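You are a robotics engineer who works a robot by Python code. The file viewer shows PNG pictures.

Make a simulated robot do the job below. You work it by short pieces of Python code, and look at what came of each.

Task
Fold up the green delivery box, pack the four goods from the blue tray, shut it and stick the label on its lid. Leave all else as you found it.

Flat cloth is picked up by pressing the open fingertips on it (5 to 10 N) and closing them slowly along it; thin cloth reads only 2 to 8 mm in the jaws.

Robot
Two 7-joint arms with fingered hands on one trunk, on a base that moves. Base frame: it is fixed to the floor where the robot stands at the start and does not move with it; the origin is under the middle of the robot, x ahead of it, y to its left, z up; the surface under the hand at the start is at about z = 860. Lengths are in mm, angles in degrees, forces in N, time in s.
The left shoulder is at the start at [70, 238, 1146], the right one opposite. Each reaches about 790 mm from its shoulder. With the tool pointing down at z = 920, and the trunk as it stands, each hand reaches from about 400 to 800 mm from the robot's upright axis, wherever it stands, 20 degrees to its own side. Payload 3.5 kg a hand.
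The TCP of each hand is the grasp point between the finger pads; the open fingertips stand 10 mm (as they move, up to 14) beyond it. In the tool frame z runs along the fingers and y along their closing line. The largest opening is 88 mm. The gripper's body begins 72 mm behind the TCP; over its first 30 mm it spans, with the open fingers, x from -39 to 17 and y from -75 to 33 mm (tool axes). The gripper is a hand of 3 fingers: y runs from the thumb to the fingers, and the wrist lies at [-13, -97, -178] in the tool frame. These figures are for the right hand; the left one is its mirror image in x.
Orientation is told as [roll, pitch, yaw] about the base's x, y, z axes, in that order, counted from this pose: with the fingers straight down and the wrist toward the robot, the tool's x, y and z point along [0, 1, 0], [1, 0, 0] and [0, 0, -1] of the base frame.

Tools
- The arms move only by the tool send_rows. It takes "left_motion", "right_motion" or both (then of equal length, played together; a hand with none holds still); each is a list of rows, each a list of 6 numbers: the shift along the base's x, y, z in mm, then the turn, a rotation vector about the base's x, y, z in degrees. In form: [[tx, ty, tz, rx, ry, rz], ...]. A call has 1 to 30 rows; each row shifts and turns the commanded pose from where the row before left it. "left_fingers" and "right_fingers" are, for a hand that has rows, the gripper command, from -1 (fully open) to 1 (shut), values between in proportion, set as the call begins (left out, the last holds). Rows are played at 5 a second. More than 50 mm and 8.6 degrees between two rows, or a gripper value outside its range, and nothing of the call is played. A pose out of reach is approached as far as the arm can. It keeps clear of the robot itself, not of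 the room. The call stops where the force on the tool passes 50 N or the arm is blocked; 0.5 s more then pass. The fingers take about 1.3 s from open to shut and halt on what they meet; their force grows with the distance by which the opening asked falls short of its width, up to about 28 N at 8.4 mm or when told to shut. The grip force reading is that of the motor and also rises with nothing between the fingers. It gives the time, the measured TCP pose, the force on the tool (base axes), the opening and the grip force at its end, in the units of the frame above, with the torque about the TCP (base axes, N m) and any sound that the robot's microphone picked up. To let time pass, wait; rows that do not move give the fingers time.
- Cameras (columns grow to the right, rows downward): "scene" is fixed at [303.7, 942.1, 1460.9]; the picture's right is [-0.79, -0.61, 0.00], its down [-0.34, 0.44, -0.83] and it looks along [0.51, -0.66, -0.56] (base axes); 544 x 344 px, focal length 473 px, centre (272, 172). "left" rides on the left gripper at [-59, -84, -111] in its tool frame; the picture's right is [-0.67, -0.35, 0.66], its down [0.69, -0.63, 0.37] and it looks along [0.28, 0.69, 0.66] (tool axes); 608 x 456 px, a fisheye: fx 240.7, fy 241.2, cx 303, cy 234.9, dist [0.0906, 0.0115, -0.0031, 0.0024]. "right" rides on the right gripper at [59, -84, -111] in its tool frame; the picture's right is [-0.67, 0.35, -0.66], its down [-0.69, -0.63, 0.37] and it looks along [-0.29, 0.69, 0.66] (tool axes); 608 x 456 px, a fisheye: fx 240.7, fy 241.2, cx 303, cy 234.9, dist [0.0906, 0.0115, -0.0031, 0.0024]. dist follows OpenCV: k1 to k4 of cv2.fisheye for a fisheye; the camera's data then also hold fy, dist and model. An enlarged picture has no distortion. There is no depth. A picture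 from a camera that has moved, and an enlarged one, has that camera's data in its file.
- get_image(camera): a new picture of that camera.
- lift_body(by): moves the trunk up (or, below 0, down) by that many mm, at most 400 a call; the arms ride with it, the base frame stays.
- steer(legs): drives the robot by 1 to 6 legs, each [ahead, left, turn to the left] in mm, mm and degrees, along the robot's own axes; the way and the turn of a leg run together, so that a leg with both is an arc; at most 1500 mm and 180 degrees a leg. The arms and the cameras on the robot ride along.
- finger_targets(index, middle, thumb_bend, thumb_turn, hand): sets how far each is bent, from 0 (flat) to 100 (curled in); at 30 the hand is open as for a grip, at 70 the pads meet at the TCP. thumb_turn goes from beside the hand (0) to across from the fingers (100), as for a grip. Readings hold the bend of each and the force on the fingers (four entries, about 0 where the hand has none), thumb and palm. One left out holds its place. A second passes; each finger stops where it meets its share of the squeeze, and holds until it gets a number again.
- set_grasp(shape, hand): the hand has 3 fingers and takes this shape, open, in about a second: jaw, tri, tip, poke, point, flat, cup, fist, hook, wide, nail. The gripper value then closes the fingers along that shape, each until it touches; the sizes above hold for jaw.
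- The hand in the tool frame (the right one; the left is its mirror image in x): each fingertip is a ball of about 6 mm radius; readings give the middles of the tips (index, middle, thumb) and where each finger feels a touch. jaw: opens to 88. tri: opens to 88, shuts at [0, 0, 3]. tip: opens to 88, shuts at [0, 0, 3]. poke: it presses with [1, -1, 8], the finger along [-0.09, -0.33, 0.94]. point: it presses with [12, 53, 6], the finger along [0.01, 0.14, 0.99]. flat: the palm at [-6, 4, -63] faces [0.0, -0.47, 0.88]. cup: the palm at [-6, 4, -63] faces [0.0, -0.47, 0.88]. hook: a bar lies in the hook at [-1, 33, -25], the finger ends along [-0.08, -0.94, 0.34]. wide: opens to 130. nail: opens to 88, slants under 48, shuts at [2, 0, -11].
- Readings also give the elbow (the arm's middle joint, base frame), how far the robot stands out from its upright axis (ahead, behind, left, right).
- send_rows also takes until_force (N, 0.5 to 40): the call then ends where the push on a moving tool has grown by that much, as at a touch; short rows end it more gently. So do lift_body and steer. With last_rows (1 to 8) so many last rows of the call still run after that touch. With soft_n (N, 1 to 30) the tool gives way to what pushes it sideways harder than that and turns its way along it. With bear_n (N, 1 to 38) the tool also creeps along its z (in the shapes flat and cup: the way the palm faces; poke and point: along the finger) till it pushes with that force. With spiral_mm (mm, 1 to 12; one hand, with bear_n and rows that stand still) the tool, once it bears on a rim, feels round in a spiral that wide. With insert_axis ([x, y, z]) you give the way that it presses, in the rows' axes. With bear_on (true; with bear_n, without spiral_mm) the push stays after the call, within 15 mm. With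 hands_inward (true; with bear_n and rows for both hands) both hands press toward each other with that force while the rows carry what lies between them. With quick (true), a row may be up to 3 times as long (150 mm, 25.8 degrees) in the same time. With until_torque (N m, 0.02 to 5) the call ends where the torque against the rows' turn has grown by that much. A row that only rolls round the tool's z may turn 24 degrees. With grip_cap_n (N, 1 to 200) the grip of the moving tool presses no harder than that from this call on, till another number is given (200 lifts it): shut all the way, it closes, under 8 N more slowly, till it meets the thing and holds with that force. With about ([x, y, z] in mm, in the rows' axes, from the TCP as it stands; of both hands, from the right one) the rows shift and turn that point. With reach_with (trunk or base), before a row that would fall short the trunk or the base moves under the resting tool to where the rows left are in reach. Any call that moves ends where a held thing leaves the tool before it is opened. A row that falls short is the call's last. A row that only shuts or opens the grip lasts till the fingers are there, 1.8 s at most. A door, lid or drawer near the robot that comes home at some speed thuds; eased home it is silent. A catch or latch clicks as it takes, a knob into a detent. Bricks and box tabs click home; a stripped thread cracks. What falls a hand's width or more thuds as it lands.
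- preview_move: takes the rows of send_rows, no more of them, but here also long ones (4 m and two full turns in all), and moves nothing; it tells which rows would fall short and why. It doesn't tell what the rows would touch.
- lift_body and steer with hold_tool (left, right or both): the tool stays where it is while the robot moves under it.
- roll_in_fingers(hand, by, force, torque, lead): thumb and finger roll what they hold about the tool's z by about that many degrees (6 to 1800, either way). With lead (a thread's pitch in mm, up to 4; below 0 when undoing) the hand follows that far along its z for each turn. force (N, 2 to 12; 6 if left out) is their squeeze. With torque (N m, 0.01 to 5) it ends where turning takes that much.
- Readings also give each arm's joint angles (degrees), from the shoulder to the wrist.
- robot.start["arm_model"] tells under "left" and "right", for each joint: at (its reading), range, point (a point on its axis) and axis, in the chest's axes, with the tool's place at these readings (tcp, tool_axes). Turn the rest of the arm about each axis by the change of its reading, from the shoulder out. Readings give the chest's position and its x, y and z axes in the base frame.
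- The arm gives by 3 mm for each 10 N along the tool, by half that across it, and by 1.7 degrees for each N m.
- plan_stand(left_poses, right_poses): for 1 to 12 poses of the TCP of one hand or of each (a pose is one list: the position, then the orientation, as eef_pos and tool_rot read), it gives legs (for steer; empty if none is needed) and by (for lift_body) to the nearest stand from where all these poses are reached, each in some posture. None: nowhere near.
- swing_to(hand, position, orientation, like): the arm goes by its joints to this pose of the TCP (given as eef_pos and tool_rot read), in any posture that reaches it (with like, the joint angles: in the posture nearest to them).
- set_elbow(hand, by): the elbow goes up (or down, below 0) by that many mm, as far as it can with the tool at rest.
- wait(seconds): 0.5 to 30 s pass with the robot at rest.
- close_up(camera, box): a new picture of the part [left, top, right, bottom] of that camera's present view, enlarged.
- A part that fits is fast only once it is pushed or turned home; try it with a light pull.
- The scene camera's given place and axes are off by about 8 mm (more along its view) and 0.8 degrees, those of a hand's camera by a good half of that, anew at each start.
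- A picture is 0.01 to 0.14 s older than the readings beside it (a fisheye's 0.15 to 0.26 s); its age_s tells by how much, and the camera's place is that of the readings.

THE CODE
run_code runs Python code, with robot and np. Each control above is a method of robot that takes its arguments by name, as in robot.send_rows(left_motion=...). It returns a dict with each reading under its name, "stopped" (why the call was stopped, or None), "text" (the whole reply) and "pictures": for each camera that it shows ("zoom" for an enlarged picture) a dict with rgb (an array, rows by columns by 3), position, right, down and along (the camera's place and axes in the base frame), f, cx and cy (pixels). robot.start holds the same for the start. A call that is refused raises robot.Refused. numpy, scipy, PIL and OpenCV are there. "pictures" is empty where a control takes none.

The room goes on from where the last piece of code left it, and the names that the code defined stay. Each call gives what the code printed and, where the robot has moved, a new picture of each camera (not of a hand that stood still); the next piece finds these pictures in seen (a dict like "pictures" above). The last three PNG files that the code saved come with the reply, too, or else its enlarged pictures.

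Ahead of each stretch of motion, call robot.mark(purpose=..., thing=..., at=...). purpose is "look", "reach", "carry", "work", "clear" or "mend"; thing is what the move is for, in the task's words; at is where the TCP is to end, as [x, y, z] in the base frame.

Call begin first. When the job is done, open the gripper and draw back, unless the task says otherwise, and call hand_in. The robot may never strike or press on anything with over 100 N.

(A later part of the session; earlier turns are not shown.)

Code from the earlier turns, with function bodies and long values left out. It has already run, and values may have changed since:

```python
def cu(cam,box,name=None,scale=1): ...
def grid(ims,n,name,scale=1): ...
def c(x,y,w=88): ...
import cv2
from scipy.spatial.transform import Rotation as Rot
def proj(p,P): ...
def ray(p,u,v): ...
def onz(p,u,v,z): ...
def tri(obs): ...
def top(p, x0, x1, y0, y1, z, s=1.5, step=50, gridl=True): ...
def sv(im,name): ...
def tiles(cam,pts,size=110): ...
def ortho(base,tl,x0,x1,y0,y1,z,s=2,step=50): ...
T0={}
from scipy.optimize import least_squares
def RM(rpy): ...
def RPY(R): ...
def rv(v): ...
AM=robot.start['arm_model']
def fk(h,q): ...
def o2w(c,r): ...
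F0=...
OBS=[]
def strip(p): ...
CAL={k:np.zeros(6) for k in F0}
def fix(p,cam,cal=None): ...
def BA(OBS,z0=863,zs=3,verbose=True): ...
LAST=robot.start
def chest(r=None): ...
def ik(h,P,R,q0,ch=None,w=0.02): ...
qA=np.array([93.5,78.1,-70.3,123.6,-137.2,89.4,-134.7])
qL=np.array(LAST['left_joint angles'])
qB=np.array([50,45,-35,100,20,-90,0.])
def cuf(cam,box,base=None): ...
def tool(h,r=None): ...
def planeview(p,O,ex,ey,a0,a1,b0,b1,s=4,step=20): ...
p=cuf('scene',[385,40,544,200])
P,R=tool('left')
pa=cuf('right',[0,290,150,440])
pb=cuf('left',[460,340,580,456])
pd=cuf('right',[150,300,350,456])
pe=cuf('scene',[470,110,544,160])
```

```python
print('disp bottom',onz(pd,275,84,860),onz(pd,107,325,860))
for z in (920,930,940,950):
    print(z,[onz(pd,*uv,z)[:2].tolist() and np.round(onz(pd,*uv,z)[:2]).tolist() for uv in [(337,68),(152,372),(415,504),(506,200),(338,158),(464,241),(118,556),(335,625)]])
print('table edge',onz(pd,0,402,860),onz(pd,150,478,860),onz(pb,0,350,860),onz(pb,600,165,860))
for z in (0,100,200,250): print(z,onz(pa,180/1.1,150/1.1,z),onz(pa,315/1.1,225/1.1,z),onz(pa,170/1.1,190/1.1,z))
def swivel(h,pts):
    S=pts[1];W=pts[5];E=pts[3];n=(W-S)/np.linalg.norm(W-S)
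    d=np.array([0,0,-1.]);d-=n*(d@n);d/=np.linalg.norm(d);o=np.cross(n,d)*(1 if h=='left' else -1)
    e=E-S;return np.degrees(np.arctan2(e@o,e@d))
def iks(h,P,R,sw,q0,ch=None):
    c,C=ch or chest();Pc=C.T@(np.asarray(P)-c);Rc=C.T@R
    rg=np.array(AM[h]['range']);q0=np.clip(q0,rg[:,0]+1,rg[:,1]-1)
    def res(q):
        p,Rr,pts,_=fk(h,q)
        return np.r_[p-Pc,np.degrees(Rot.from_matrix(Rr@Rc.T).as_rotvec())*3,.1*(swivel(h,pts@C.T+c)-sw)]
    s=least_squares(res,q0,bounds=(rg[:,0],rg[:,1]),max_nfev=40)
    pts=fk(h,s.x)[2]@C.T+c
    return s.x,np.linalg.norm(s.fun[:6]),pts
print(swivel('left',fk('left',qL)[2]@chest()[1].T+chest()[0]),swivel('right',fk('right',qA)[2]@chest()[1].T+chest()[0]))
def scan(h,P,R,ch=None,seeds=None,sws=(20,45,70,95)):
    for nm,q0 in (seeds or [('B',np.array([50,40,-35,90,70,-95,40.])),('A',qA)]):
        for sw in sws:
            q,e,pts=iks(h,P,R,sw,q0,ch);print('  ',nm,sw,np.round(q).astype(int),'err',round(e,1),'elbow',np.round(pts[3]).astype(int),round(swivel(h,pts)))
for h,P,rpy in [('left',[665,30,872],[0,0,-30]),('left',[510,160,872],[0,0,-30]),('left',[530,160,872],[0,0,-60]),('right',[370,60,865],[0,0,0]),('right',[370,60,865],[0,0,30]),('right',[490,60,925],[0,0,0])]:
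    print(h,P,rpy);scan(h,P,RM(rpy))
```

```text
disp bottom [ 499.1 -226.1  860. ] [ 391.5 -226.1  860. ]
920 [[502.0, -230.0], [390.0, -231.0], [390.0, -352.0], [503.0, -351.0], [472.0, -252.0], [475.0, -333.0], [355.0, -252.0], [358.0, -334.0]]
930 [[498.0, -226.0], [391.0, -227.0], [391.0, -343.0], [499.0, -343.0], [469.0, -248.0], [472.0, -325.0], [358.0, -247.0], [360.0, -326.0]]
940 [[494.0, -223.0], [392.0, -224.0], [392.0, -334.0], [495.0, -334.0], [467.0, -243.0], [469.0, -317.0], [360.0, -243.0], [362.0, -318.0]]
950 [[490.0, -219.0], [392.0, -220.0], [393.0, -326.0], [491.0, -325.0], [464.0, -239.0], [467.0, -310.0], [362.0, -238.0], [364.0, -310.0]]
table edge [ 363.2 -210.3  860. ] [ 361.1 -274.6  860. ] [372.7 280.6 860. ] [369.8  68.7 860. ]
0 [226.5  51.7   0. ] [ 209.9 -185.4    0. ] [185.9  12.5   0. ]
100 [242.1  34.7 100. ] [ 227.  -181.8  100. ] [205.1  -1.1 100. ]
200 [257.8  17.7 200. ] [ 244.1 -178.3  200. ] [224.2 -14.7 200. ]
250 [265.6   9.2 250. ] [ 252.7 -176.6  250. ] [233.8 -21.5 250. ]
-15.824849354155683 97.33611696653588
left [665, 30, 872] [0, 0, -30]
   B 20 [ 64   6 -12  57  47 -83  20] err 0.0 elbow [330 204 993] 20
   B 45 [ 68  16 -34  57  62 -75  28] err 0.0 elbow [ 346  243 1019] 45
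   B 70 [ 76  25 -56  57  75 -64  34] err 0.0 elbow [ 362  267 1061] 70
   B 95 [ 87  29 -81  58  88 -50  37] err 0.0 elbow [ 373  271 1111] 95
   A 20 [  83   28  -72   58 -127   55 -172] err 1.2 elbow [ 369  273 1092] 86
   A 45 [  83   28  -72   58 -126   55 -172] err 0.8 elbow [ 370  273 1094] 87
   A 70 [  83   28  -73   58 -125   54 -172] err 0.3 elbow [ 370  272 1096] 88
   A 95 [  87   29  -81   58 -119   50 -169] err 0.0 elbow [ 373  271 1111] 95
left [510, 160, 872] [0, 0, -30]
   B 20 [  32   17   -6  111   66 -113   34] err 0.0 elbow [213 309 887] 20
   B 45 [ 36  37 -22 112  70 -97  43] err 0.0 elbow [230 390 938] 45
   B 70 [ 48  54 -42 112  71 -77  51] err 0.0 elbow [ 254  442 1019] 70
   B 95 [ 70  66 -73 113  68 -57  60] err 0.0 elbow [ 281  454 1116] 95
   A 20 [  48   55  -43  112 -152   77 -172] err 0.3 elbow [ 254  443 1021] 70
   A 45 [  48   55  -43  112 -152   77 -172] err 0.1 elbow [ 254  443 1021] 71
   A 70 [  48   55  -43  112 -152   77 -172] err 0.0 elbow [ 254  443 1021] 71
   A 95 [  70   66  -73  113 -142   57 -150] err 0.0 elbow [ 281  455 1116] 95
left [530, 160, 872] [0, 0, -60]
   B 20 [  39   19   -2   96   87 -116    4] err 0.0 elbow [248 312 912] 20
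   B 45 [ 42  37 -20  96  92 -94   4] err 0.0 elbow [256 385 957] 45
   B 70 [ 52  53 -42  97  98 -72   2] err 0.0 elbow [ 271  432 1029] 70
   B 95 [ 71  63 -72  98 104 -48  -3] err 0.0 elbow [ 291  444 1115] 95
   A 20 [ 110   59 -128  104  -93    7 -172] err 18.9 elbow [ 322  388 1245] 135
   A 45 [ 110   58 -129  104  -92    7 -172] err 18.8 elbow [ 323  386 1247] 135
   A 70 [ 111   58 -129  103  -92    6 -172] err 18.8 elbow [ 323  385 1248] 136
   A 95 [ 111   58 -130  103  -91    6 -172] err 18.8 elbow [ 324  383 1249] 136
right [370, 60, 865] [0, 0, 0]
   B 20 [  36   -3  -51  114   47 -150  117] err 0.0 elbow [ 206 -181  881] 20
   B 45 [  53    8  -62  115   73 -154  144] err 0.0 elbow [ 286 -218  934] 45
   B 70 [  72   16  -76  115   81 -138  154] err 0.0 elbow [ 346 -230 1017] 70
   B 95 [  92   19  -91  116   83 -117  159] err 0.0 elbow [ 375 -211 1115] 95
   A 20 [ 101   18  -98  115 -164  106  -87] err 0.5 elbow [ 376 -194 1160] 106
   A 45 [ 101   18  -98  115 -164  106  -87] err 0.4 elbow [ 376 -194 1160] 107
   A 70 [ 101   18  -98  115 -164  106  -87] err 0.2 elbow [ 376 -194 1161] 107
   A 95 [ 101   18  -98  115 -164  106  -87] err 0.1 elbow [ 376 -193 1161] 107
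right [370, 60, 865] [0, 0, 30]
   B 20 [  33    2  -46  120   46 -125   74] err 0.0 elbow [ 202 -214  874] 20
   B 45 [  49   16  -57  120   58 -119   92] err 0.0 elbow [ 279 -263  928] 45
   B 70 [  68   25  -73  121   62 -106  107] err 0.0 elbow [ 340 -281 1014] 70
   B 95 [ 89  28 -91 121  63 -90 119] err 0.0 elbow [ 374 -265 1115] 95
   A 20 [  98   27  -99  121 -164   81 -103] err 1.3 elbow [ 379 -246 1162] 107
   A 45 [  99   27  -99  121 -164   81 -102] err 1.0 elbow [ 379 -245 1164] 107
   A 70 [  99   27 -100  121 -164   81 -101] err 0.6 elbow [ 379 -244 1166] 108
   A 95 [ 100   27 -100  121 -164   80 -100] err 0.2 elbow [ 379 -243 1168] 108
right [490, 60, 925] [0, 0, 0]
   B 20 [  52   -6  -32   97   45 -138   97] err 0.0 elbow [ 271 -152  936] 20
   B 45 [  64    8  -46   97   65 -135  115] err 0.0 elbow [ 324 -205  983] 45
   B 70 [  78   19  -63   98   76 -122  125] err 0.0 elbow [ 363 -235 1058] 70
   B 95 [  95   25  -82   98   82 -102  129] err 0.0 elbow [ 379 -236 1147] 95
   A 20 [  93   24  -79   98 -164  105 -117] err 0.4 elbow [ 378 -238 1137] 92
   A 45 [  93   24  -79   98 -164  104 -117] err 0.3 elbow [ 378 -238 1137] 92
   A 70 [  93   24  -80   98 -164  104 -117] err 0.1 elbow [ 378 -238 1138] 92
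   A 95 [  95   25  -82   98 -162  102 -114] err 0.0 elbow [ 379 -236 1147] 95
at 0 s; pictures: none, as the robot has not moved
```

```python
def show(r,hs=('left','right'),full=False):
    global LAST
    if 'left_eef_pos' in r: LAST=r
    print('t',r.get('clock'),'stopped',r.get('stopped'))
    for h in hs:
        print(' ',h,r[h+'_eef_pos'],r[h+'_tool_rot'],'F',r[h+'_ft_force'],'w',r[h+'_gripper_width'],'gf',r[h+'_gripper_force'],'ff',r[h+'_finger forces'])
        if full: print('     q',r[h+'_joint angles'],'elbow',r[h+'_elbow'],r[h+'_shape'],'bend',r[h+'_bend'],'tips',r[h+'_fingertips'])
    known=('left_','right_','clock','trunk travel','robot x','stands out','chest ')
    ex=[l for l in r['text'].split('\n') if l.strip() and not l.startswith(known)]
    ex+=[k+': '+str(r[k]) for k in r if ('touch' in k or 'sound' in k or 'heard' in k)]
    if ex: print('  ',ex)
    if full: print('   base',r['robot x, y, heading'],'chest',r['chest position'],r['trunk travel left (down, up)'])
    return r
from scipy.spatial.transform import Slerp
def mkrows(poses,cur):
    rows=[];p,R=cur
    for P,Rn in poses:
        rows.append([float(v) for v in np.r_[np.asarray(P)-p,np.degrees(Rot.from_matrix(Rn@R.T).as_rotvec())]]);p,R=np.asarray(P,float),Rn
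    return rows
def resample(wps,cur,v=35,w=7,n=None,smooth=0,ease=True):
    # wps: list of (P,R); returns poses along the polyline, corners rounded, eased at both ends
    Ps=[np.asarray(cur[0],float)]+[np.asarray(a,float) for a,_ in wps];Rs=Rot.from_matrix([cur[1]]+[b for _,b in wps])
    d=[max(np.linalg.norm(Ps[i+1]-Ps[i])/v,np.degrees((Rs[i+1]*Rs[i].inv()).magnitude())/w,1e-3) for i in range(len(wps))]
    s=np.r_[0,np.cumsum(d)];L=s[-1]
    N=n or max(1,int(np.ceil(L+(1 if ease and L>2 else 0))))
    wt=np.ones(N)
    if ease and N>=4: wt[0]=wt[-1]=.5
    t=np.cumsum(wt)/wt.sum()*L;t[-1]=L
    P=np.stack([np.interp(t,s,np.array(Ps)[:,k]) for k in range(3)],1);RR=Slerp(s,Rs)(np.clip(t,0,L)).as_matrix()
    for _ in range(smooth):
        Q=np.vstack([Ps[0],P]);Q[1:-1]=.25*Q[:-2]+.5*Q[1:-1]+.25*Q[2:];P=Q[1:]
    return list(zip(P,RR))
def go(left=None,right=None,v=35,w=7,smooth=0,ease=True,n=None,still=0,preview=False,full=False,cur=None,**kw):
    W={h:x for h,x in (('left',left),('right',right)) if x is not None}
    C={h:(cur[h] if cur and h in cur else tool(h)) for h in W}
    N=n or max(len(resample(W[h],C[h],v,w,ease=ease)) for h in W)
    a={h+'_motion':mkrows(resample(W[h],C[h],v,w,N,smooth,ease),C[h])+[[0.]*6]*still for h in W}
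    if preview: 
        r=robot.preview_move(**a);print(r['text'][:900]);return r
    return show(robot.send_rows(**a,**kw),tuple(W),full)
def handpts(h):
    m=1 if h=='right' else -1
    S=[(-13,-97,-178,38),(-13,-78,-153,38),(-13,-60,-128,36),(-13,-45,-108,34),(59,-84,-111,20),(30,-65,-115,15),(0,50,2,8),(0,-50,1,8),(0,55,-33,9),(0,-37,-45,11)]
    for t in (0,.5,1):
        for x in (-25,5): S.append((x,-30+55*t,-88+20*t,12))
    S=np.array(S,float);S[:,0]*=m;return S
c_,C_=chest()
qLh,e,pts=iks('left',[685,35,930],RM([0,0,-35]),65,np.array([70,25,-50,57,75,-64,30.]));print(qLh,e,pts[3])
qRh,e,pts=iks('right',[360,-75,1000],RM([0,0,25]),65,np.array([60,45,-60,120,65,-95,85.]));print(qRh,e,pts[3])
for h,qa,qb in [('left',qL,qLh),('right',qA,qRh)]:
    for t in np.linspace(0,1,9):
        p,R,pts,_=fk(h,qa+(qb-qa)*t);p=C_@p+c_;R=C_@R;S=handpts(h);Wp=S[:,:3]@R.T+p
        print(h,round(t,2),p,'lowest',round((Wp[:,2]-S[:,3]).min()),'elbow',C_@pts[3]+c_)
go(left=[([685,35,930],RM([0,0,-35])),([685,35,872],RM([0,0,-35]))],preview=True);
```

```text
[ 81.3  23.5 -49.5  50.5  82.8 -69.7  22.1] 6.250452451347005e-14 [ 370.5  254.  1088.5]
[  58.6   37.   -34.5  144.   109.5 -148.2  120.9] 0.9977670098796384 [ 314.2 -358.9 1012.4]
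left 0.0 [ 518.1  177.9 1013.9] lowest 1004 elbow [278.2 145.  946.3]
left 0.12 [ 547.6  112.2 1032.6] lowest 1021 elbow [295.8 158.1 959.9]
left 0.25 [ 563.    52.7 1036.9] lowest 1024 elbow [311.9 171.2 975.1]
left 0.38 [ 571.3    5.6 1027.6] lowest 1016 elbow [326.3 184.3 991.7]
left 0.5 [ 579.2  -25.3 1008.2] lowest 998 elbow [ 339.   197.6 1009.4]
left 0.62 [591.9 -38.3 983.5] lowest 973 elbow [ 349.8  211.2 1028.2]
left 0.75 [613.2 -32.8 958.8] lowest 947 elbow [ 358.8  225.  1047.7]
left 0.88 [644.5  -8.5 939.3] lowest 928 elbow [ 365.7  239.3 1067.9]
left 1.0 [685.  35. 930.] lowest 920 elbow [ 370.5  254.  1088.5]
right 0.0 [ 494.6 -203.5 1049.2] lowest 1039 elbow [ 257.3 -467.1 1225.7]
right 0.12 [ 426.   -58.4 1063.7] lowest 1038 elbow [ 276.8 -455.8 1205.9]
right 0.25 [ 370.3   28.9 1151.9] lowest 1100 elbow [ 293.3 -443.8 1183. ]
right 0.38 [ 382.5   44.3 1242.4] lowest 1154 elbow [ 306.4 -431.2 1157.5]
right 0.5 [ 442.2   21.3 1259.1] lowest 1144 elbow [ 315.8 -418.  1130. ]
right 0.62 [ 482.8   -4.8 1194.8] lowest 1096 elbow [ 321.3 -404.2 1101.1]
right 0.75 [ 466.9  -26.2 1102. ] lowest 1067 elbow [ 322.8 -389.8 1071.5]
right 0.88 [ 412.4  -50.5 1032.2] lowest 1010 elbow [ 320.4 -374.7 1041.7]
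right 1.0 [ 360.6  -74.7 1000.1] lowest 990 elbow [ 314.2 -358.9 1012.4]
every row is in reach
left fingertips at the last pose, as now bent (base frame): [[721.0, 3.0, 871.0], [730.0, 14.0, 870.0], [643.0, 64.0, 872.0]]
at 0 s; pictures: scene
```

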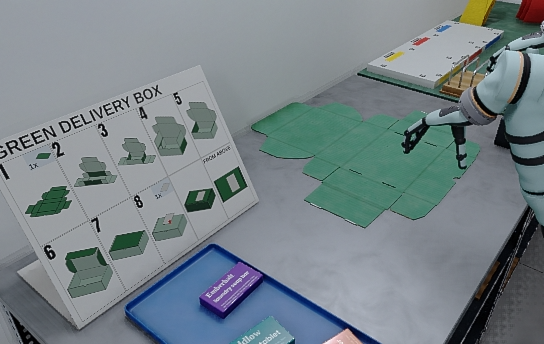

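```python
robot.mark(purpose='reach',thing='green delivery box',at=[685,35,872])
show(robot.swing_to(hand='left',position=[685,35,930],orientation=[0,0,-35],like=[float(x) for x in qLh]),('left',),True)
qRh,e,pts=iks('right',[400,-80,935],RM([0,0,25]),65,np.array([60,35,-60,120,65,-105,95.]));print(qRh,e,pts[3])
robot.mark(purpose='reach',thing='front wall of the green delivery box',at=[400,-80,935])
try:
    show(robot.swing_to(hand='right',position=[400,-80,935],orientation=[0,0,25],like=[float(x) for x in qRh]),('right',),True)
except robot.Refused as e: print('refused',e)
```

```text
t 2.8 stopped None
  left [684.5, 34.3, 929.6] [0.0, -0.2, -35.1] F [0.8, 0.5, 0.3] w 87.6 gf 0.0 ff [0.1, 0.0, 0.0, 0.0, 0.0, 0.0]
     q [80.4, 23.7, -47.6, 52.2, 81.7, -71.1, 22.8] elbow [365.7, 256.5, 1086.4] jaw bend [30.0, 30.0, 30.0, 97.0] tips [[-5.1, 48.5, 1.9], [9.1, 49.7, 2.8], [0.4, -49.7, 1.1]]
   base [0.2, -2.4, 0.1] chest [18.6, -1.0, 1145.4] [-222.0, 232.0]
[  54.9   46.4  -46.3  136.9   78.6 -113.5   95.4] 6.3023531386304226e-12 [ 290.4 -402.4 1017.8]
t 7.7 stopped None
  right [399.3, -80.3, 935.8] [0.0, -0.1, 25.2] F [-0.7, 1.1, 0.0] w 87.6 gf 0.1 ff [0.0, 0.0, 0.0, 0.1, 0.1, 0.0]
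     q [54.6, 45.8, -45.4, 137.6, 79.3, -115.1, 95.9] elbow [290.6, -400.3, 1013.7] jaw bend [30.0, 30.0, 30.0, 97.0] tips [[4.8, 48.7, 2.2], [-9.2, 50.2, 2.0], [-0.1, -49.6, 1.7]]
   base [0.2, -2.4, 0.1] chest [17.1, -0.4, 1145.3] [-222.0, 232.0]
at 8 s; pictures: scene, right, left
```

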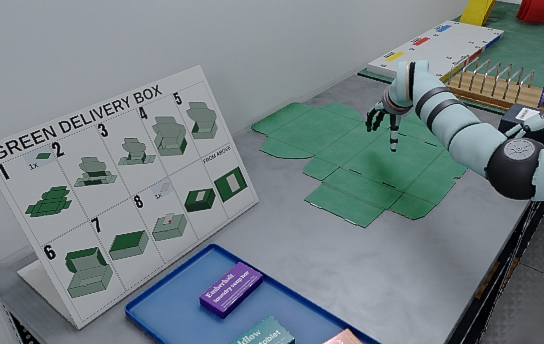

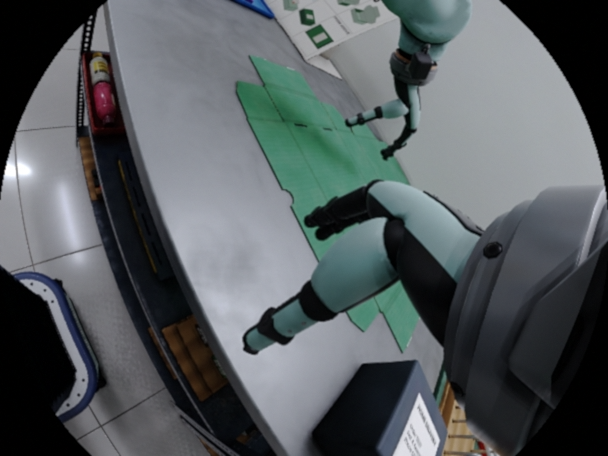

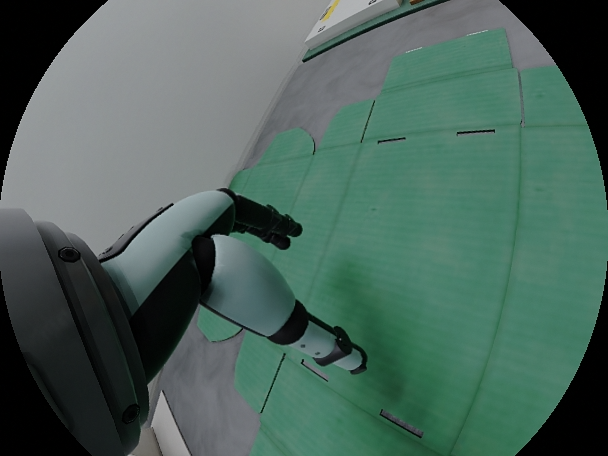

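```python
T1={k:tiles(k,[[x,y,862] for x in range(490,1000,25) for y in range(-300,301,25)],130) for k in ('left','right')}
sv(ortho(*T1['left'],480,1080,-310,310,862,2,step=0),'a.png')
sv(ortho(*T1['right'],480,1080,-310,310,862,2,step=0),'b.png')
sv(cu('right',[330,30,470,170])['rgb'],'c.png')
```

```text
at 8 s; pictures: a.png, b.png, c.png
```

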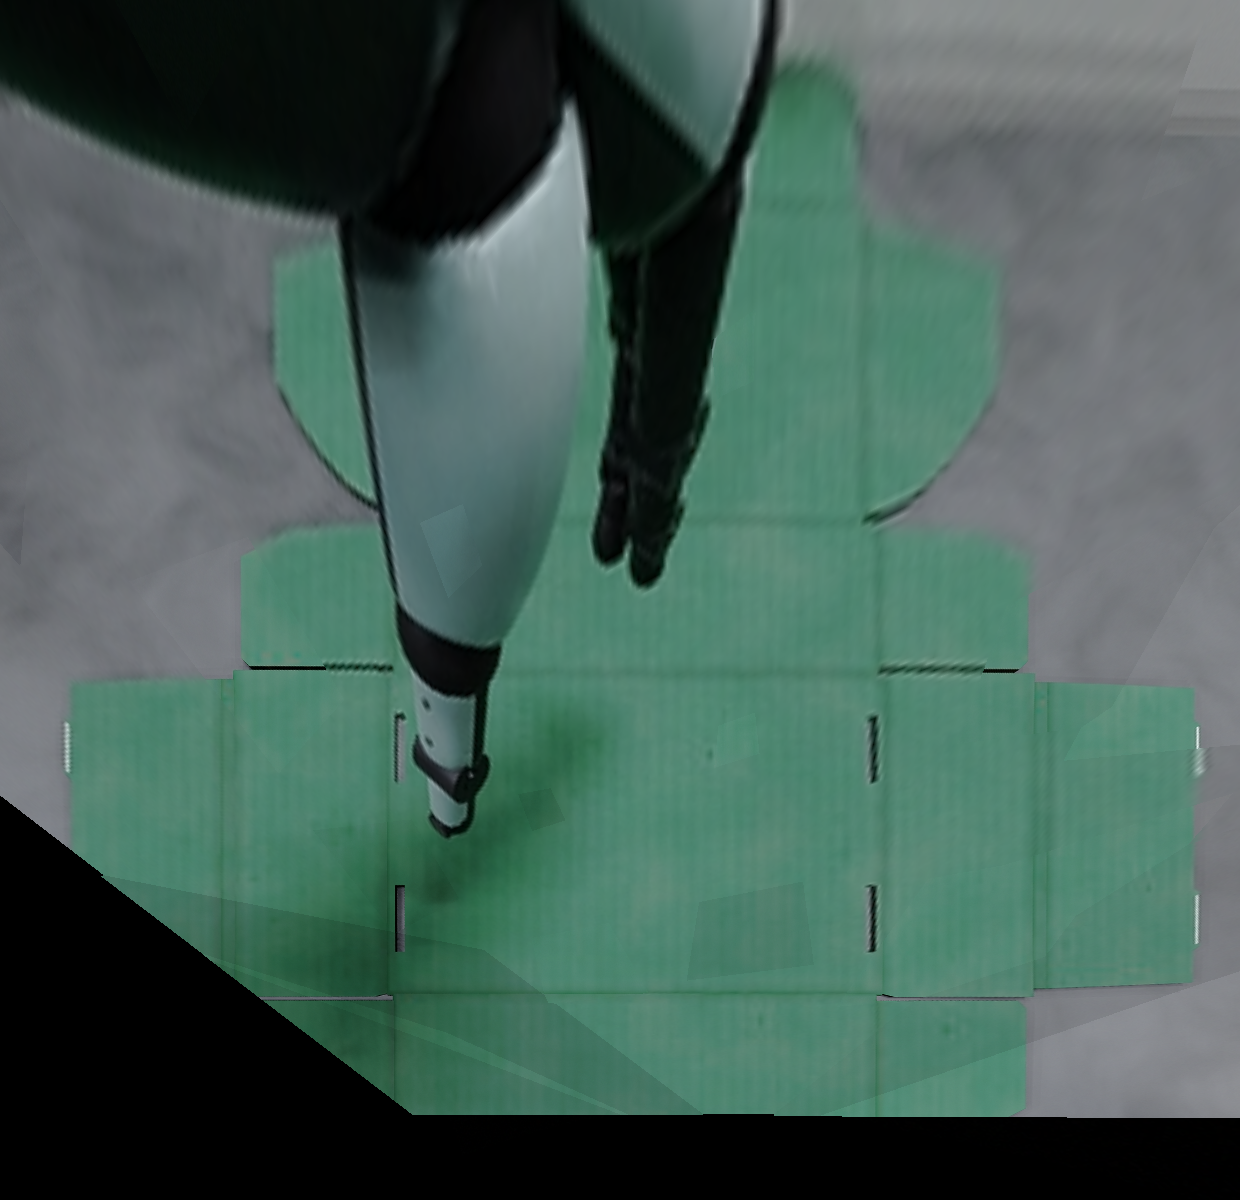

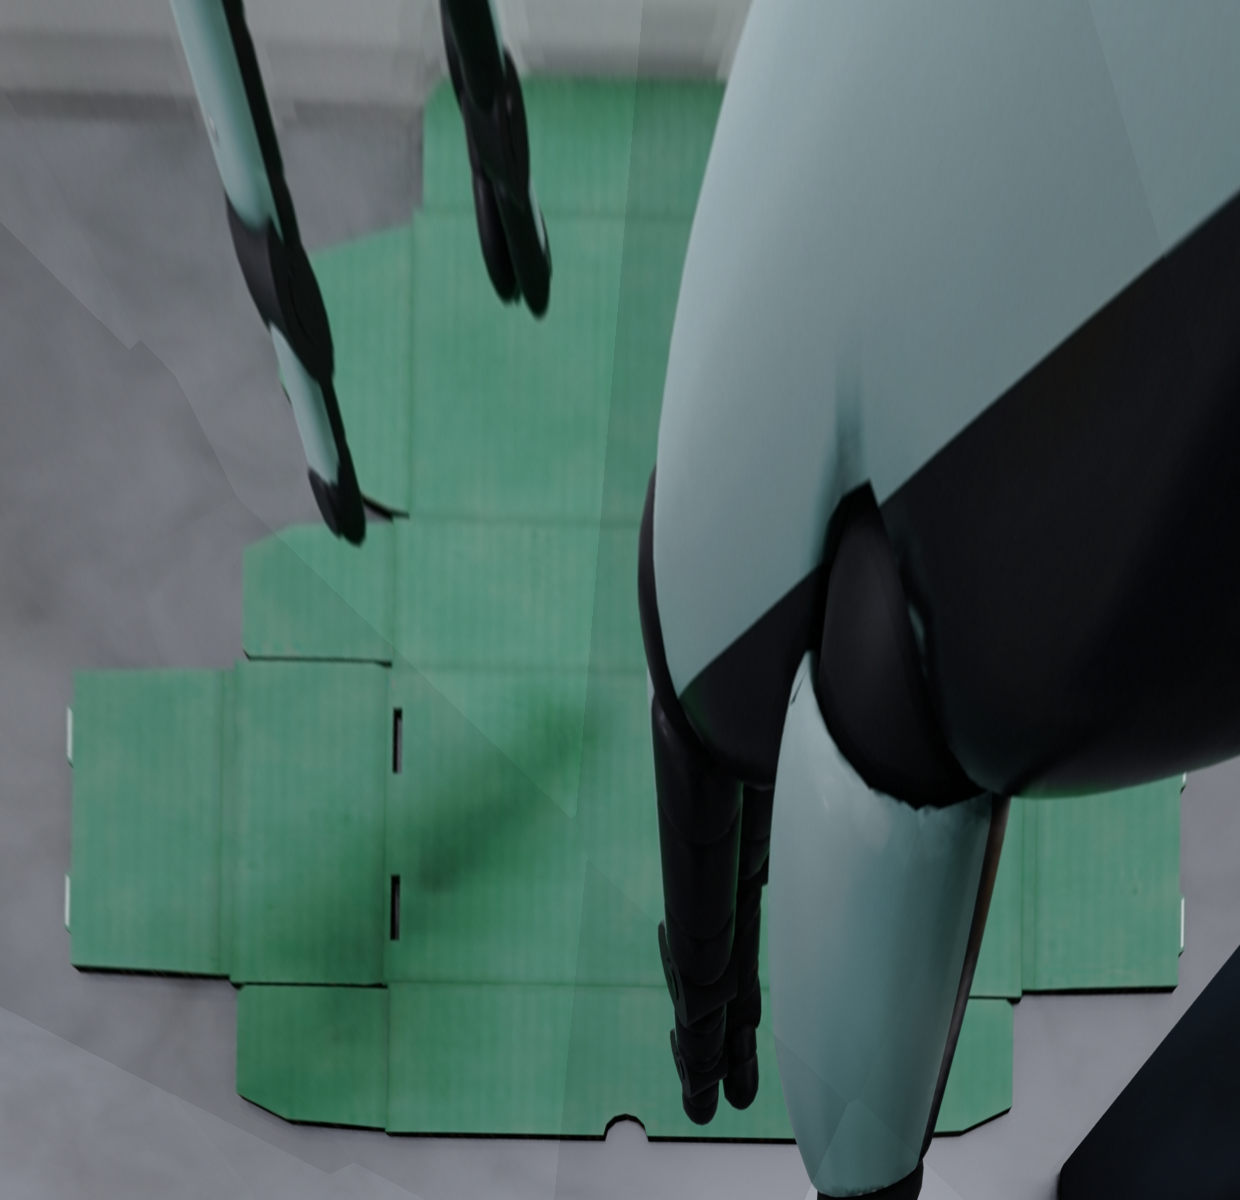

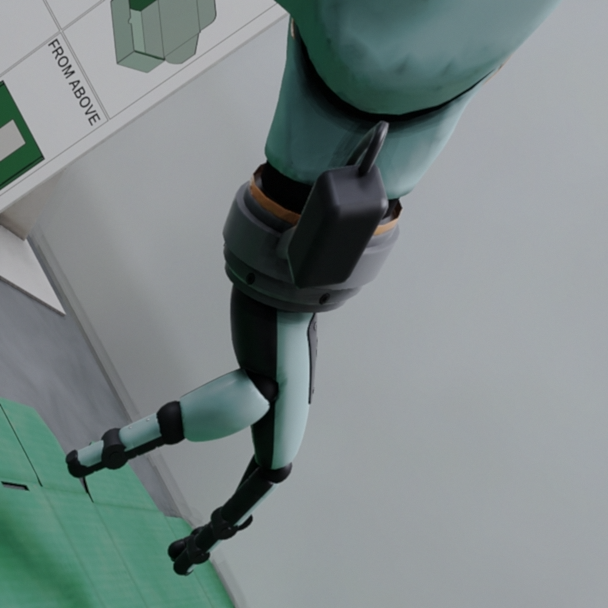

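```python
F1={'left':dict(P1=(70,685),P12=(1194,688),P15=(1193,983),LB=(400,747),LF=(400.5,918),RB=(873,748),RF=(872,918),P5=(241,556),P9=(1002,267),P11=(1029,559),P13=(1026,1108),cLF=(393,993),cRF=(880,993),cRB=(881,674)),
'right':dict(P1=(75,672),P2=(72,964),P3=(237,1094),P4=(290,1118),P5=(245,549),P6=(293,526),LB=(398,741),LF=(395,908),N=(626,1114),P13=(1012,1107),P14=(962,1130),P15=(1177,986),cLF=(387,982))}
for k in F1:
    for f,(c1,r1) in F1[k].items(): OBS.append((k,strip(T1[k][0]),f,proj(T1[k][0],o2w(c1,r1))))
PT,ZB=BA(OBS)
robot.mark(purpose='reach',thing='green delivery box',at=[685,35,872])
Rl=RM([0,0,-35])
go(left=[([685,35,882],Rl)],v=25)
r=go(left=[([685,35,864],Rl)],v=3,ease=False,until_force=4,full=True)
print(r['text'])
```

```text
{'scene': [-3.07, 1.95, -2.86, 0.33, -0.26, -0.73], 'left': [-2.38, -1.55, 5.92, 0.11, 0.5, 0.06], 'right': [4.38, 7.18, -2.41, 0.13, -0.25, -0.43]} z 860.7915484805483 rms 0.6390348562638196
{'LB': [710.6, 106.9], 'LF': [626.1, 107.3], 'N': [523.6, -9.3], 'P1': [742.1, 269.1], 'P10': [887.4, -189.8], 'P11': [802.3, -205.5], 'P12': [738.3, -288.9], 'P13': [529.4, -204.8], 'P14': [516.7, -179.9], 'P15': [591.6, -288.4], 'P2': [595.8, 268.8], 'P3': [531.9, 185.9], 'P4': [519.8, 161.2], 'P5': [804.8, 184.3], 'P6': [817.3, 160.0], 'P7': [948.2, 166.4], 'P8': [891.9, 166.4], 'P9': [944.7, -190.9], 'RB': [708.8, -127.7], 'RF': [624.6, -127.3], 'bL': [822.4, 110.1], 'bR': [821.9, -130.9], 'cLB': [748.0, 110.5], 'cLF': [588.8, 111.3], 'cRB': [745.8, -131.9], 'cRF': [587.4, -131.5], 'tL': [977.6, 101.1], 'tR': [975.2, -124.2]}
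t 8.5 stopped None
  left [684.3, 37.6, 880.8] [0.0, -0.2, -35.1] F [-0.8, -0.2, -0.2] w 87.6 gf 0.1 ff [0.0, 0.0, 0.0, 0.0, 0.0, 0.0]
   ["left joints allow a turn about the tool's z of: [20.0, -70.0]"]
t 10.1 stopped stopped in row 6 (left hand): the force on the tool changed by as much as was asked; the commanded pose now lies on the row's line, as far along as the tool got
  left [686.8, 33.8, 873.3] [0.0, 0.1, -34.9] F [0.1, 0.4, 1.2] w 87.5 gf 0.0 ff [0.0, 0.6, 0.0, 0.0, 0.1, 0.0]
     q [76.9, 20.2, -48.4, 46.8, 77.6, -64.1, 17.9] elbow [360.4, 246.0, 1059.4] jaw bend [30.0, 30.0, 30.0, 97.0] tips [[-5.1, 48.5, 1.9], [9.1, 49.7, 2.8], [0.4, -49.7, 1.1]]
   ["left joints allow a turn about the tool's z of: [20.0, -70.0]", "stopped in row 6 (left hand): the force on the tool changed by as much as was asked; the commanded pose now lies on the row's line, as far along as the tool got", 'left_touch: [None, [7.1, 51.8, 9.9], None]']
   base [0.2, -2.4, 0.1] chest [17.1, -0.4, 1145.2] [-222.0, 233.0]
clock: 10.1
left_eef_pos: [686.8, 33.8, 873.3]
left_tool_rot: [0.0, 0.1, -34.9]
left_ft_force: [0.1, 0.4, 1.2]
left_torque: [-0.03, -0.04, 0.03]
left_gripper_width: 87.5
left_gripper_force: 0.0
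left_shape: jaw
left_bend: [30.0, 30.0, 30.0, 97.0]
left_finger forces: [0.0, 0.6, 0.0, 0.0, 0.1, 0.0]
left_fingertips: [[-5.1, 48.5, 1.9], [9.1, 49.7, 2.8], [0.4, -49.7, 1.1]]
left_touch: [-, [7.1, 51.8, 9.9], -]
left_joint angles: [76.9, 20.2, -48.4, 46.8, 77.6, -64.1, 17.9]
left_elbow: [360.4, 246.0, 1059.4]
right_eef_pos: [399.5, -80.3, 935.8]
right_tool_rot: [0.0, -0.1, 25.2]
right_ft_force: [0.1, 0.4, -0.1]
right_torque: [0.0, 0.0, 0.01]
right_gripper_width: 87.6
right_gripper_force: 0.1
right_shape: jaw
right_bend: [30.0, 30.0, 30.0, 97.0]
right_finger forces: [0.1, 0.1, 0.0, 0.1, 0.1, 0.0]
right_fingertips: [[4.8, 48.7, 2.2], [-9.2, 50.2, 2.0], [-0.1, -49.6, 1.7]]
right_joint angles: [54.6, 45.8, -45.4, 137.5, 79.3, -115.1, 95.8]
right_elbow: [290.6, -400.3, 1013.7]
left joints allow a turn about the tool's z of: [20.0, -70.0]
trunk travel left (down, up): [-222.0, 233.0]
robot x, y, heading: [0.2, -2.4, 0.1]
stands out: [748.0, 230.0, 322.0, 473.0]
chest position: [17.1, -0.4, 1145.2]
chest axes: [[0.9891, 0.0, -0.1474], [0.0, 1.0, 0.0004], [0.1474, -0.0004, 0.9891]]
stopped in row 6 (left hand): the force on the tool changed by as much as was asked; the commanded pose now lies on the row's line, as far along as the tool got
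at 10 s; pictures: scene, left
```

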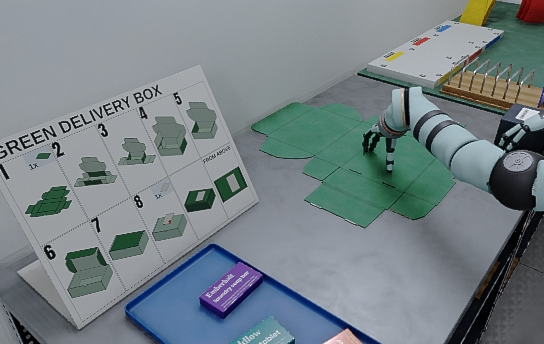

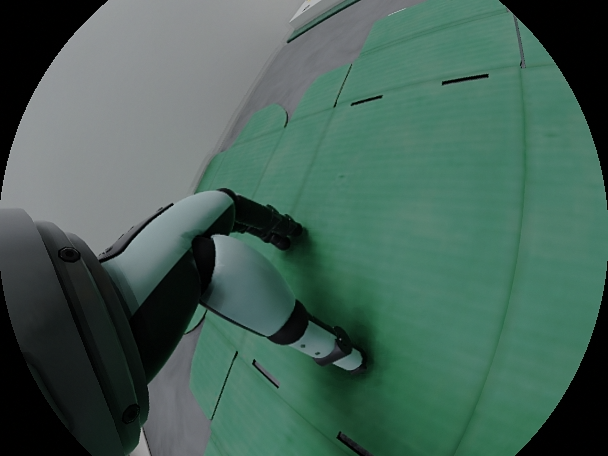

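```python
PT,ZB=BA(OBS,863.3,.2)
CMD={h:tool(h) for h in ('left','right')}
def go(left=None,right=None,v=35,w=7,smooth=0,ease=True,n=None,still=0,preview=False,full=False,**kw):
    W={h:x for h,x in (('left',left),('right',right)) if x is not None}
    N=n or max(len(resample(W[h],CMD[h],v,w,ease=ease)) for h in W)
    ps={h:resample(W[h],CMD[h],v,w,N,smooth,ease) for h in W}
    a={h+'_motion':mkrows(ps[h],CMD[h])+[[0.]*6]*still for h in W}
    if preview: 
        r=robot.preview_move(**a);print(len(a[list(a)[0]]),'rows:',r['text'][:900]);return r
    r=show(robot.send_rows(**a,**kw),tuple(W),full)
    for h in W:
        m=tool(h)
        if r['stopped'] or 'bear_n' in kw or 'soft_n' in kw or np.linalg.norm(m[0]-ps[h][-1][0])>12: CMD[h]=m
        else: CMD[h]=ps[h][-1]
    return r
def show(r,hs=('left','right'),full=False):
    global LAST
    if 'left_eef_pos' in r: LAST=r
    print('t',r.get('clock'),'stopped',r.get('stopped'))
    for h in hs:
        print(' ',h,r[h+'_eef_pos'],r[h+'_tool_rot'],'F',r[h+'_ft_force'],'w',r[h+'_gripper_width'],'gf',r[h+'_gripper_force'],'ff',r[h+'_finger forces'],'touch',r.get(h+'_touch'))
        if full: print('     q',r[h+'_joint angles'],'elbow',r[h+'_elbow'],r[h+'_shape'],'bend',r[h+'_bend'],'tips',r[h+'_fingertips'])
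    known=('left_','right_','clock','trunk travel','robot x','stands out','chest ','left joints allow','right joints allow')
    ex=[l for l in r['text'].split('\n') if l.strip() and not l.startswith(known) and l!=r.get('stopped')]
    if ex: print('  ',ex)
    if full: print('   base',r['robot x, y, heading'],'chest',r['chest position'],r['trunk travel left (down, up)'])
    return r
def sync():
    for h in CMD: CMD[h]=tool(h)
robot.mark(purpose='carry',thing='green delivery box',at=[527,173,871])
r=show(robot.send_rows(left_motion=[[0,0,-1.5,0,0,0]]+[[0]*6]*3,bear_n=9,bear_on=True),('left',));sync()
P,R=CMD['left']
r=go(left=[(P+[-50,68,0],R),(P+[-160,139,0],R)],v=16,smooth=2,bear_n=9,bear_on=True,full=True)
```

```text
{'scene': [-2.8, 0.32, -3.98, 0.35, -0.27, -0.74], 'left': [-3.96, -2.4, 4.23, 0.11, 0.5, 0.05], 'right': [6.0, 6.26, -4.05, 0.14, -0.26, -0.44]} z 863.2843143027687 rms 0.6431011780114404
{'LB': [710.5, 106.9], 'LF': [626.0, 107.4], 'N': [523.6, -9.3], 'P1': [742.0, 269.1], 'P10': [887.4, -189.8], 'P11': [802.3, -205.5], 'P12': [738.3, -288.9], 'P13': [529.3, -204.8], 'P14': [516.7, -179.9], 'P15': [591.6, -288.3], 'P2': [595.7, 268.9], 'P3': [531.8, 185.9], 'P4': [519.7, 161.2], 'P5': [804.7, 184.4], 'P6': [817.1, 160.0], 'P7': [948.0, 166.5], 'P8': [891.7, 166.4], 'P9': [944.7, -190.9], 'RB': [708.8, -127.6], 'RF': [624.5, -127.3], 'bL': [822.3, 110.1], 'bR': [821.9, -130.9], 'cLB': [747.9, 110.5], 'cLF': [588.7, 111.3], 'cRB': [745.8, -131.8], 'cRF': [587.3, -131.5], 'tL': [977.4, 101.2], 'tR': [975.2, -124.1]}
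t 11.2 stopped None
  left [686.7, 34.1, 871.1] [0.1, -0.5, -34.8] F [-1.7, 2.8, 9.5] w 87.1 gf 0.1 ff [0.0, 9.5, 0.0, 0.0, 0.0, 0.0] touch [None, [8.1, 52.2, 9.4], None]
t 14.7 stopped None
  left [527.9, 172.3, 872.1] [0.1, -0.8, -34.9] F [1.9, -1.5, 8.5] w 83.0 gf 0.0 ff [0.0, 9.1, 0.1, 0.0, 0.0, 0.1] touch [None, [6.9, 50.0, 9.9], None]
     q [49.5, 56.8, -43.3, 107.9, 75.9, -70.3, 39.7] elbow [255.2, 449.4, 1031.8] jaw bend [30.0, 32.0, 33.0, 97.0] tips [[-5.1, 48.5, 1.9], [8.8, 47.7, 4.0], [0.5, -51.1, 1.3]]
   base [0.2, -2.4, 0.1] chest [15.7, 1.1, 1144.0] [-222.0, 233.0]
at 15 s; pictures: scene, left
```

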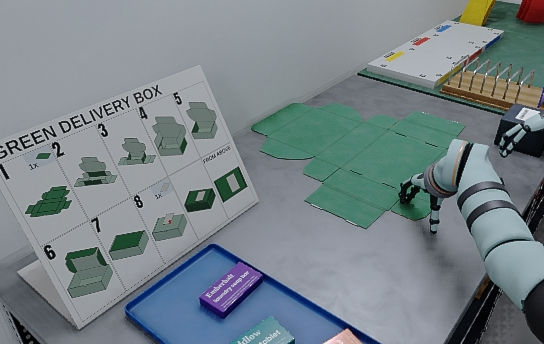

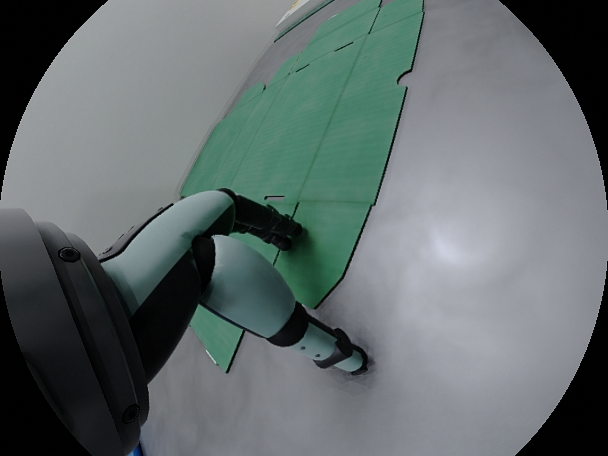

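```python
robot.mark(purpose='reach',thing='base and front wall of the green delivery box',at=[682,-44,872])
show(robot.set_grasp(shape='poke',hand='right'),('right',),True)
P,R=CMD['left']
Lw=[(P+[0,-8,22],R),([520,50,895],RM([0,0,-12]))]
Rw=[([560,-70,935],RM([0,0,32])),([682,-44,885],RM([0,0,35]))]
go(left=Lw,right=Rw,v=32,smooth=1,full=True)
show(robot.set_grasp(shape='nail',hand='left'),('left',),True)
r=go(right=[([682,-44,864],RM([0,0,35]))],left=[([520,50,885],RM([0,0,-12]))],v=3,ease=False,until_force=4,left_fingers=-0.03,full=True)
```

```text
t 16.3 stopped None
  right [398.5, -78.7, 934.9] [0.0, -0.1, 25.2] F [0.1, 0.0, -0.4] w 0.0 gf 0.1 ff [0.0, 0.1, 0.0, 0.1, 0.0, 0.0] touch None
     q [54.5, 45.8, -45.3, 137.3, 79.2, -114.9, 95.5] elbow [290.6, -400.3, 1013.7] poke bend [65.0, 91.0, 100.0, 90.0] tips [[1.0, 5.8, 3.6], [-7.1, -2.2, -36.6], [11.1, 3.5, -32.6]]
   base [0.2, -2.4, 0.1] chest [15.4, 1.2, 1144.0] [-222.0, 233.0]
t 19.8 stopped None
  left [516.3, 49.6, 890.1] [0.0, 1.2, -12.2] F [-0.4, 0.3, 0.6] w 88.1 gf 0.0 ff [0.1, 0.0, 0.0, 0.0, 0.0, 0.1] touch None
     q [63.3, 36.9, -54.0, 108.1, 67.7, -102.1, 92.5] elbow [322.5, 349.2, 1022.2] jaw bend [30.0, 30.0, 30.0, 97.0] tips [[-5.1, 48.5, 1.9], [9.5, 49.9, 4.2], [0.5, -51.1, 1.3]]
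  right [682.9, -47.4, 884.6] [0.0, 0.0, 34.9] F [0.8, -0.4, 0.2] w 0.0 gf 0.0 ff [0.0, 0.1, 0.1, 0.0, 0.0, 0.0] touch None
     q [73.2, 20.3, -38.3, 52.0, 72.3, -71.3, 18.8] elbow [360.3, -251.8, 1043.9] poke bend [71.0, 93.0, 100.0, 100.0] tips [[2.1, 1.2, 3.2], [-6.8, -2.4, -40.2], [5.0, -2.0, -35.6]]
   base [0.2, -2.4, 0.1] chest [17.8, -0.9, 1145.9] [-222.0, 233.0]
t 20.7 stopped None
  left [516.3, 49.8, 890.1] [0.0, 1.2, -12.2] F [0.5, -1.3, 0.3] w 88.1 gf 0.0 ff [0.0, 0.1, 0.0, 0.0, 0.0, 0.0] touch None
     q [63.3, 37.0, -54.0, 108.1, 67.7, -102.1, 92.5] elbow [322.5, 349.2, 1022.2] nail bend [30.0, 91.0, 30.0, 97.0] tips [[-0.7, 49.5, 1.7], [7.0, -2.3, -37.1], [0.5, -51.1, 1.3]]
   base [0.2, -2.4, 0.1] chest [17.7, -0.8, 1145.9] [-222.0, 233.0]
t 22.5 stopped stopped in row 6 (right hand): the force on the tool changed by as much as was asked; the commanded pose now lies on the row's line, as far along as the tool got
  left [518.1, 50.4, 882.9] [0.0, 1.2, -12.2] F [-0.5, 0.5, -0.4] w 35.7 gf 12.7 ff [0.0, 0.0, 0.1, 0.0, 0.1, 0.0] touch None
     q [62.7, 36.8, -54.3, 107.5, 66.5, -101.0, 91.8] elbow [322.0, 348.7, 1019.2] nail bend [71.0, 95.0, 38.0, 100.0] tips [[-2.2, 17.8, -13.1], [7.5, -2.6, -42.7], [0.0, -20.4, -9.9]]
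  right [683.3, -46.2, 871.7] [0.0, 0.0, 34.8] F [0.6, 0.3, -0.3] w 0.0 gf 0.0 ff [1.1, 0.1, 0.0, 0.1, 0.0, 0.0] touch [[6.0, 3.3, 8.7], None, None]
     q [72.6, 19.3, -38.5, 50.3, 71.4, -69.2, 17.2] elbow [356.2, -249.6, 1041.2] poke bend [71.0, 93.0, 100.0, 100.0] tips [[1.8, -0.1, 2.8], [-6.8, -2.4, -40.2], [5.0, -2.0, -35.6]]
   base [0.2, -2.4, 0.1] chest [17.5, -0.6, 1145.8] [-221.0, 233.0]
at 23 s; pictures: scene, right, left
```

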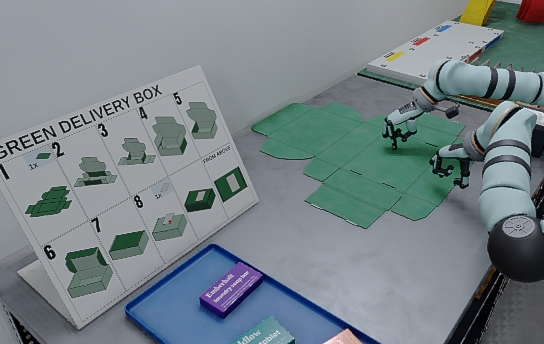

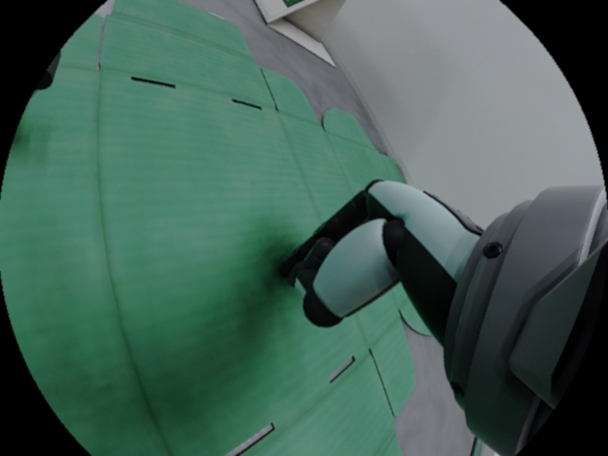

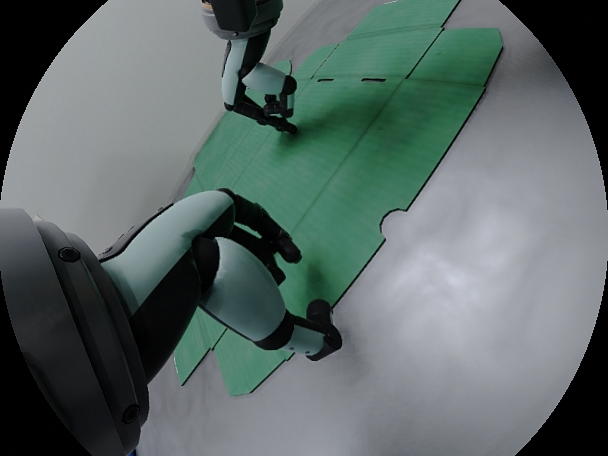

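```python
sync()
BOX=dict(c=np.array([667.3,-10.3,863.3]),yaw=-0.2)
HU,HV,HW=79.7,121.0,75.5
def B(u,v,w=0): return BOX['c']+rv([0,0,BOX['yaw']])@np.array([u,v,w],float)
def toB(P): return rv([0,0,-BOX['yaw']])@(np.asarray(P)-BOX['c'])
def panels(a=None):
    a=dict(dict(F=0,K=0,L=0,T=0,eFL=0,eFR=0,eKL=0,eKR=0,sL=0,sR=0,iL=0,iR=0,fL=0,fR=0),**(a or {}))
    out={}
    def Tm(o,ax,ang):
        M=np.eye(4);M[:3,:3]=rv(np.array(ax)*ang);M[:3,3]=np.array(o)-M[:3,:3]@np.array(o);return M
    def add(n,M,pts): 
        p=np.c_[np.array(pts,float),np.zeros(len(pts)),np.ones(len(pts))]@M.T;out[n]=np.array([B(*x[:3]) for x in p])
    I=np.eye(4);add('base',I,[(-HU,-HV),(HU,-HV),(HU,HV),(-HU,HV)])
    MF=Tm([-HU,0,0],[0,1,0],a['F']);add('F',MF,[(-HU,-HV),(-HU,HV),(-HU-HW,HV),(-HU-HW,-HV)])
    MK=Tm([HU,0,0],[0,-1,0],a['K']);add('K',MK,[(HU,-HV),(HU,HV),(HU+HW,HV),(HU+HW,-HV)])
    k=HU+HW;ML=MK@Tm([k,0,0],[0,-1,0],a['L']);add('L',ML,[(k,-112.5),(k,112.5),(k+154,112.5),(k+154,-112.5)])
    add('T',ML@Tm([k+154,0,0],[0,-1,0],a['T']),[(k+154,-107),(k+154,107),(k+212,107),(k+223,93),(k+223,-93),(k+212,-107)])
    for s,n in ((1,'L'),(-1,'R')):
        add('eF'+n,MF@Tm([0,s*120,0],[s,0,0],a['eF'+n]),[(-HU-2,s*120),(-HU-2,s*195.3),(-136.8,s*195.3),(-149.2,s*170.5),(-152.5,s*120)])
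        add('eK'+n,MK@Tm([0,s*120,0],[s,0,0],a['eK'+n]),[(HU+2,s*120),(HU+2,s*195.3),(136.3,s*195.3),(149,s*170.5),(152.5,s*120)])
        MS=Tm([0,s*HV,0],[s,0,0],a['s'+n]);add('s'+n,MS,[(-HU,s*HV),(HU,s*HV),(HU,s*198),(-HU,s*198)])
        MI=MS@Tm([0,s*198,0],[s,0,0],a['i'+n]/2)@Tm([0,s*205,0],[s,0,0],a['i'+n]/2);add('i'+n,MI,[(-75.5,s*205),(75.5,s*205),(73.3,s*278.7),(-73.3,s*278.7)])
        add('f'+n,ML@Tm([0,s*112.5,0],[s,0,0],a['f'+n]),[(k+1,s*112.5),(k+5,s*127),(k+17,s*143),(k+40,s*161),(k+67,s*178.4),(k+124,s*178.4),(k+147,s*112.5)])
    return out
def getp(cam): return fix(robot.get_image(camera=cam)['pictures'][cam],cam)
def overlay(p,a=None,scale=2,only=None,pts=()):
    im=cv2.resize(p['rgb'],None,fx=scale,fy=scale,interpolation=cv2.INTER_CUBIC)
    if a is not None:
      for n,poly in panels(a).items():
        if only and n not in only: continue
        for i in range(len(poly)):
            A_,B_=poly[i],poly[(i+1)%len(poly)];m=max(2,int(np.linalg.norm(A_-B_)/4))
            seg=A_+np.linspace(0,1,m)[:,None]*(B_-A_);ok=(seg-p['position'])@p['along']>0
            for u,v in ((proj(p,seg)+.5)*scale-.5)[ok]:
                if abs(u)<1e4 and abs(v)<1e4: cv2.circle(im,(int(round(u)),int(round(v))),1,(255,0,0),-1)
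    for P in pts:
        u,v=(proj(p,np.array(P))+.5)*scale-.5;cv2.circle(im,(int(u),int(v)),4,(255,255,0),1)
    return im
def zoom_at(cam,P,size=80):
    base=robot.get_image(camera=cam)['pictures'][cam];u,v=proj(fix(base,cam),np.array(P,float));H,W=base['rgb'].shape[:2]
    sh=size*(344/544 if cam=='scene' else 1);l=min(max(u-size/2,0),W-size);t=min(max(v-sh/2,0),H-sh)
    return cuf(cam,[float(l),float(t),float(l+size),float(t+sh)],base)
def tips(h):
    P,R=tool(h);return np.array(LAST[h+'_fingertips'])@R.T+P
print(tips('left'))
sv(overlay(getp('left'),{}),'a.png')
p=zoom_at('scene',tips('left')[2]+[10,0,15],60);P,R=tool('left')
sv(planeview(p,P,-R[:,1],R[:,2],-50,60,-70,30,s=8,step=10),'b.png')
sv(overlay(zoom_at('left',tips('left')[2],110),{},1.5,pts=tips('left')),'c.png')
```

```text
[[535.3  44.4 895.6]
 [518.   58.1 925.6]
 [498.4  54.7 893.2]]
at 23 s; pictures: a.png, b.png, c.png
```

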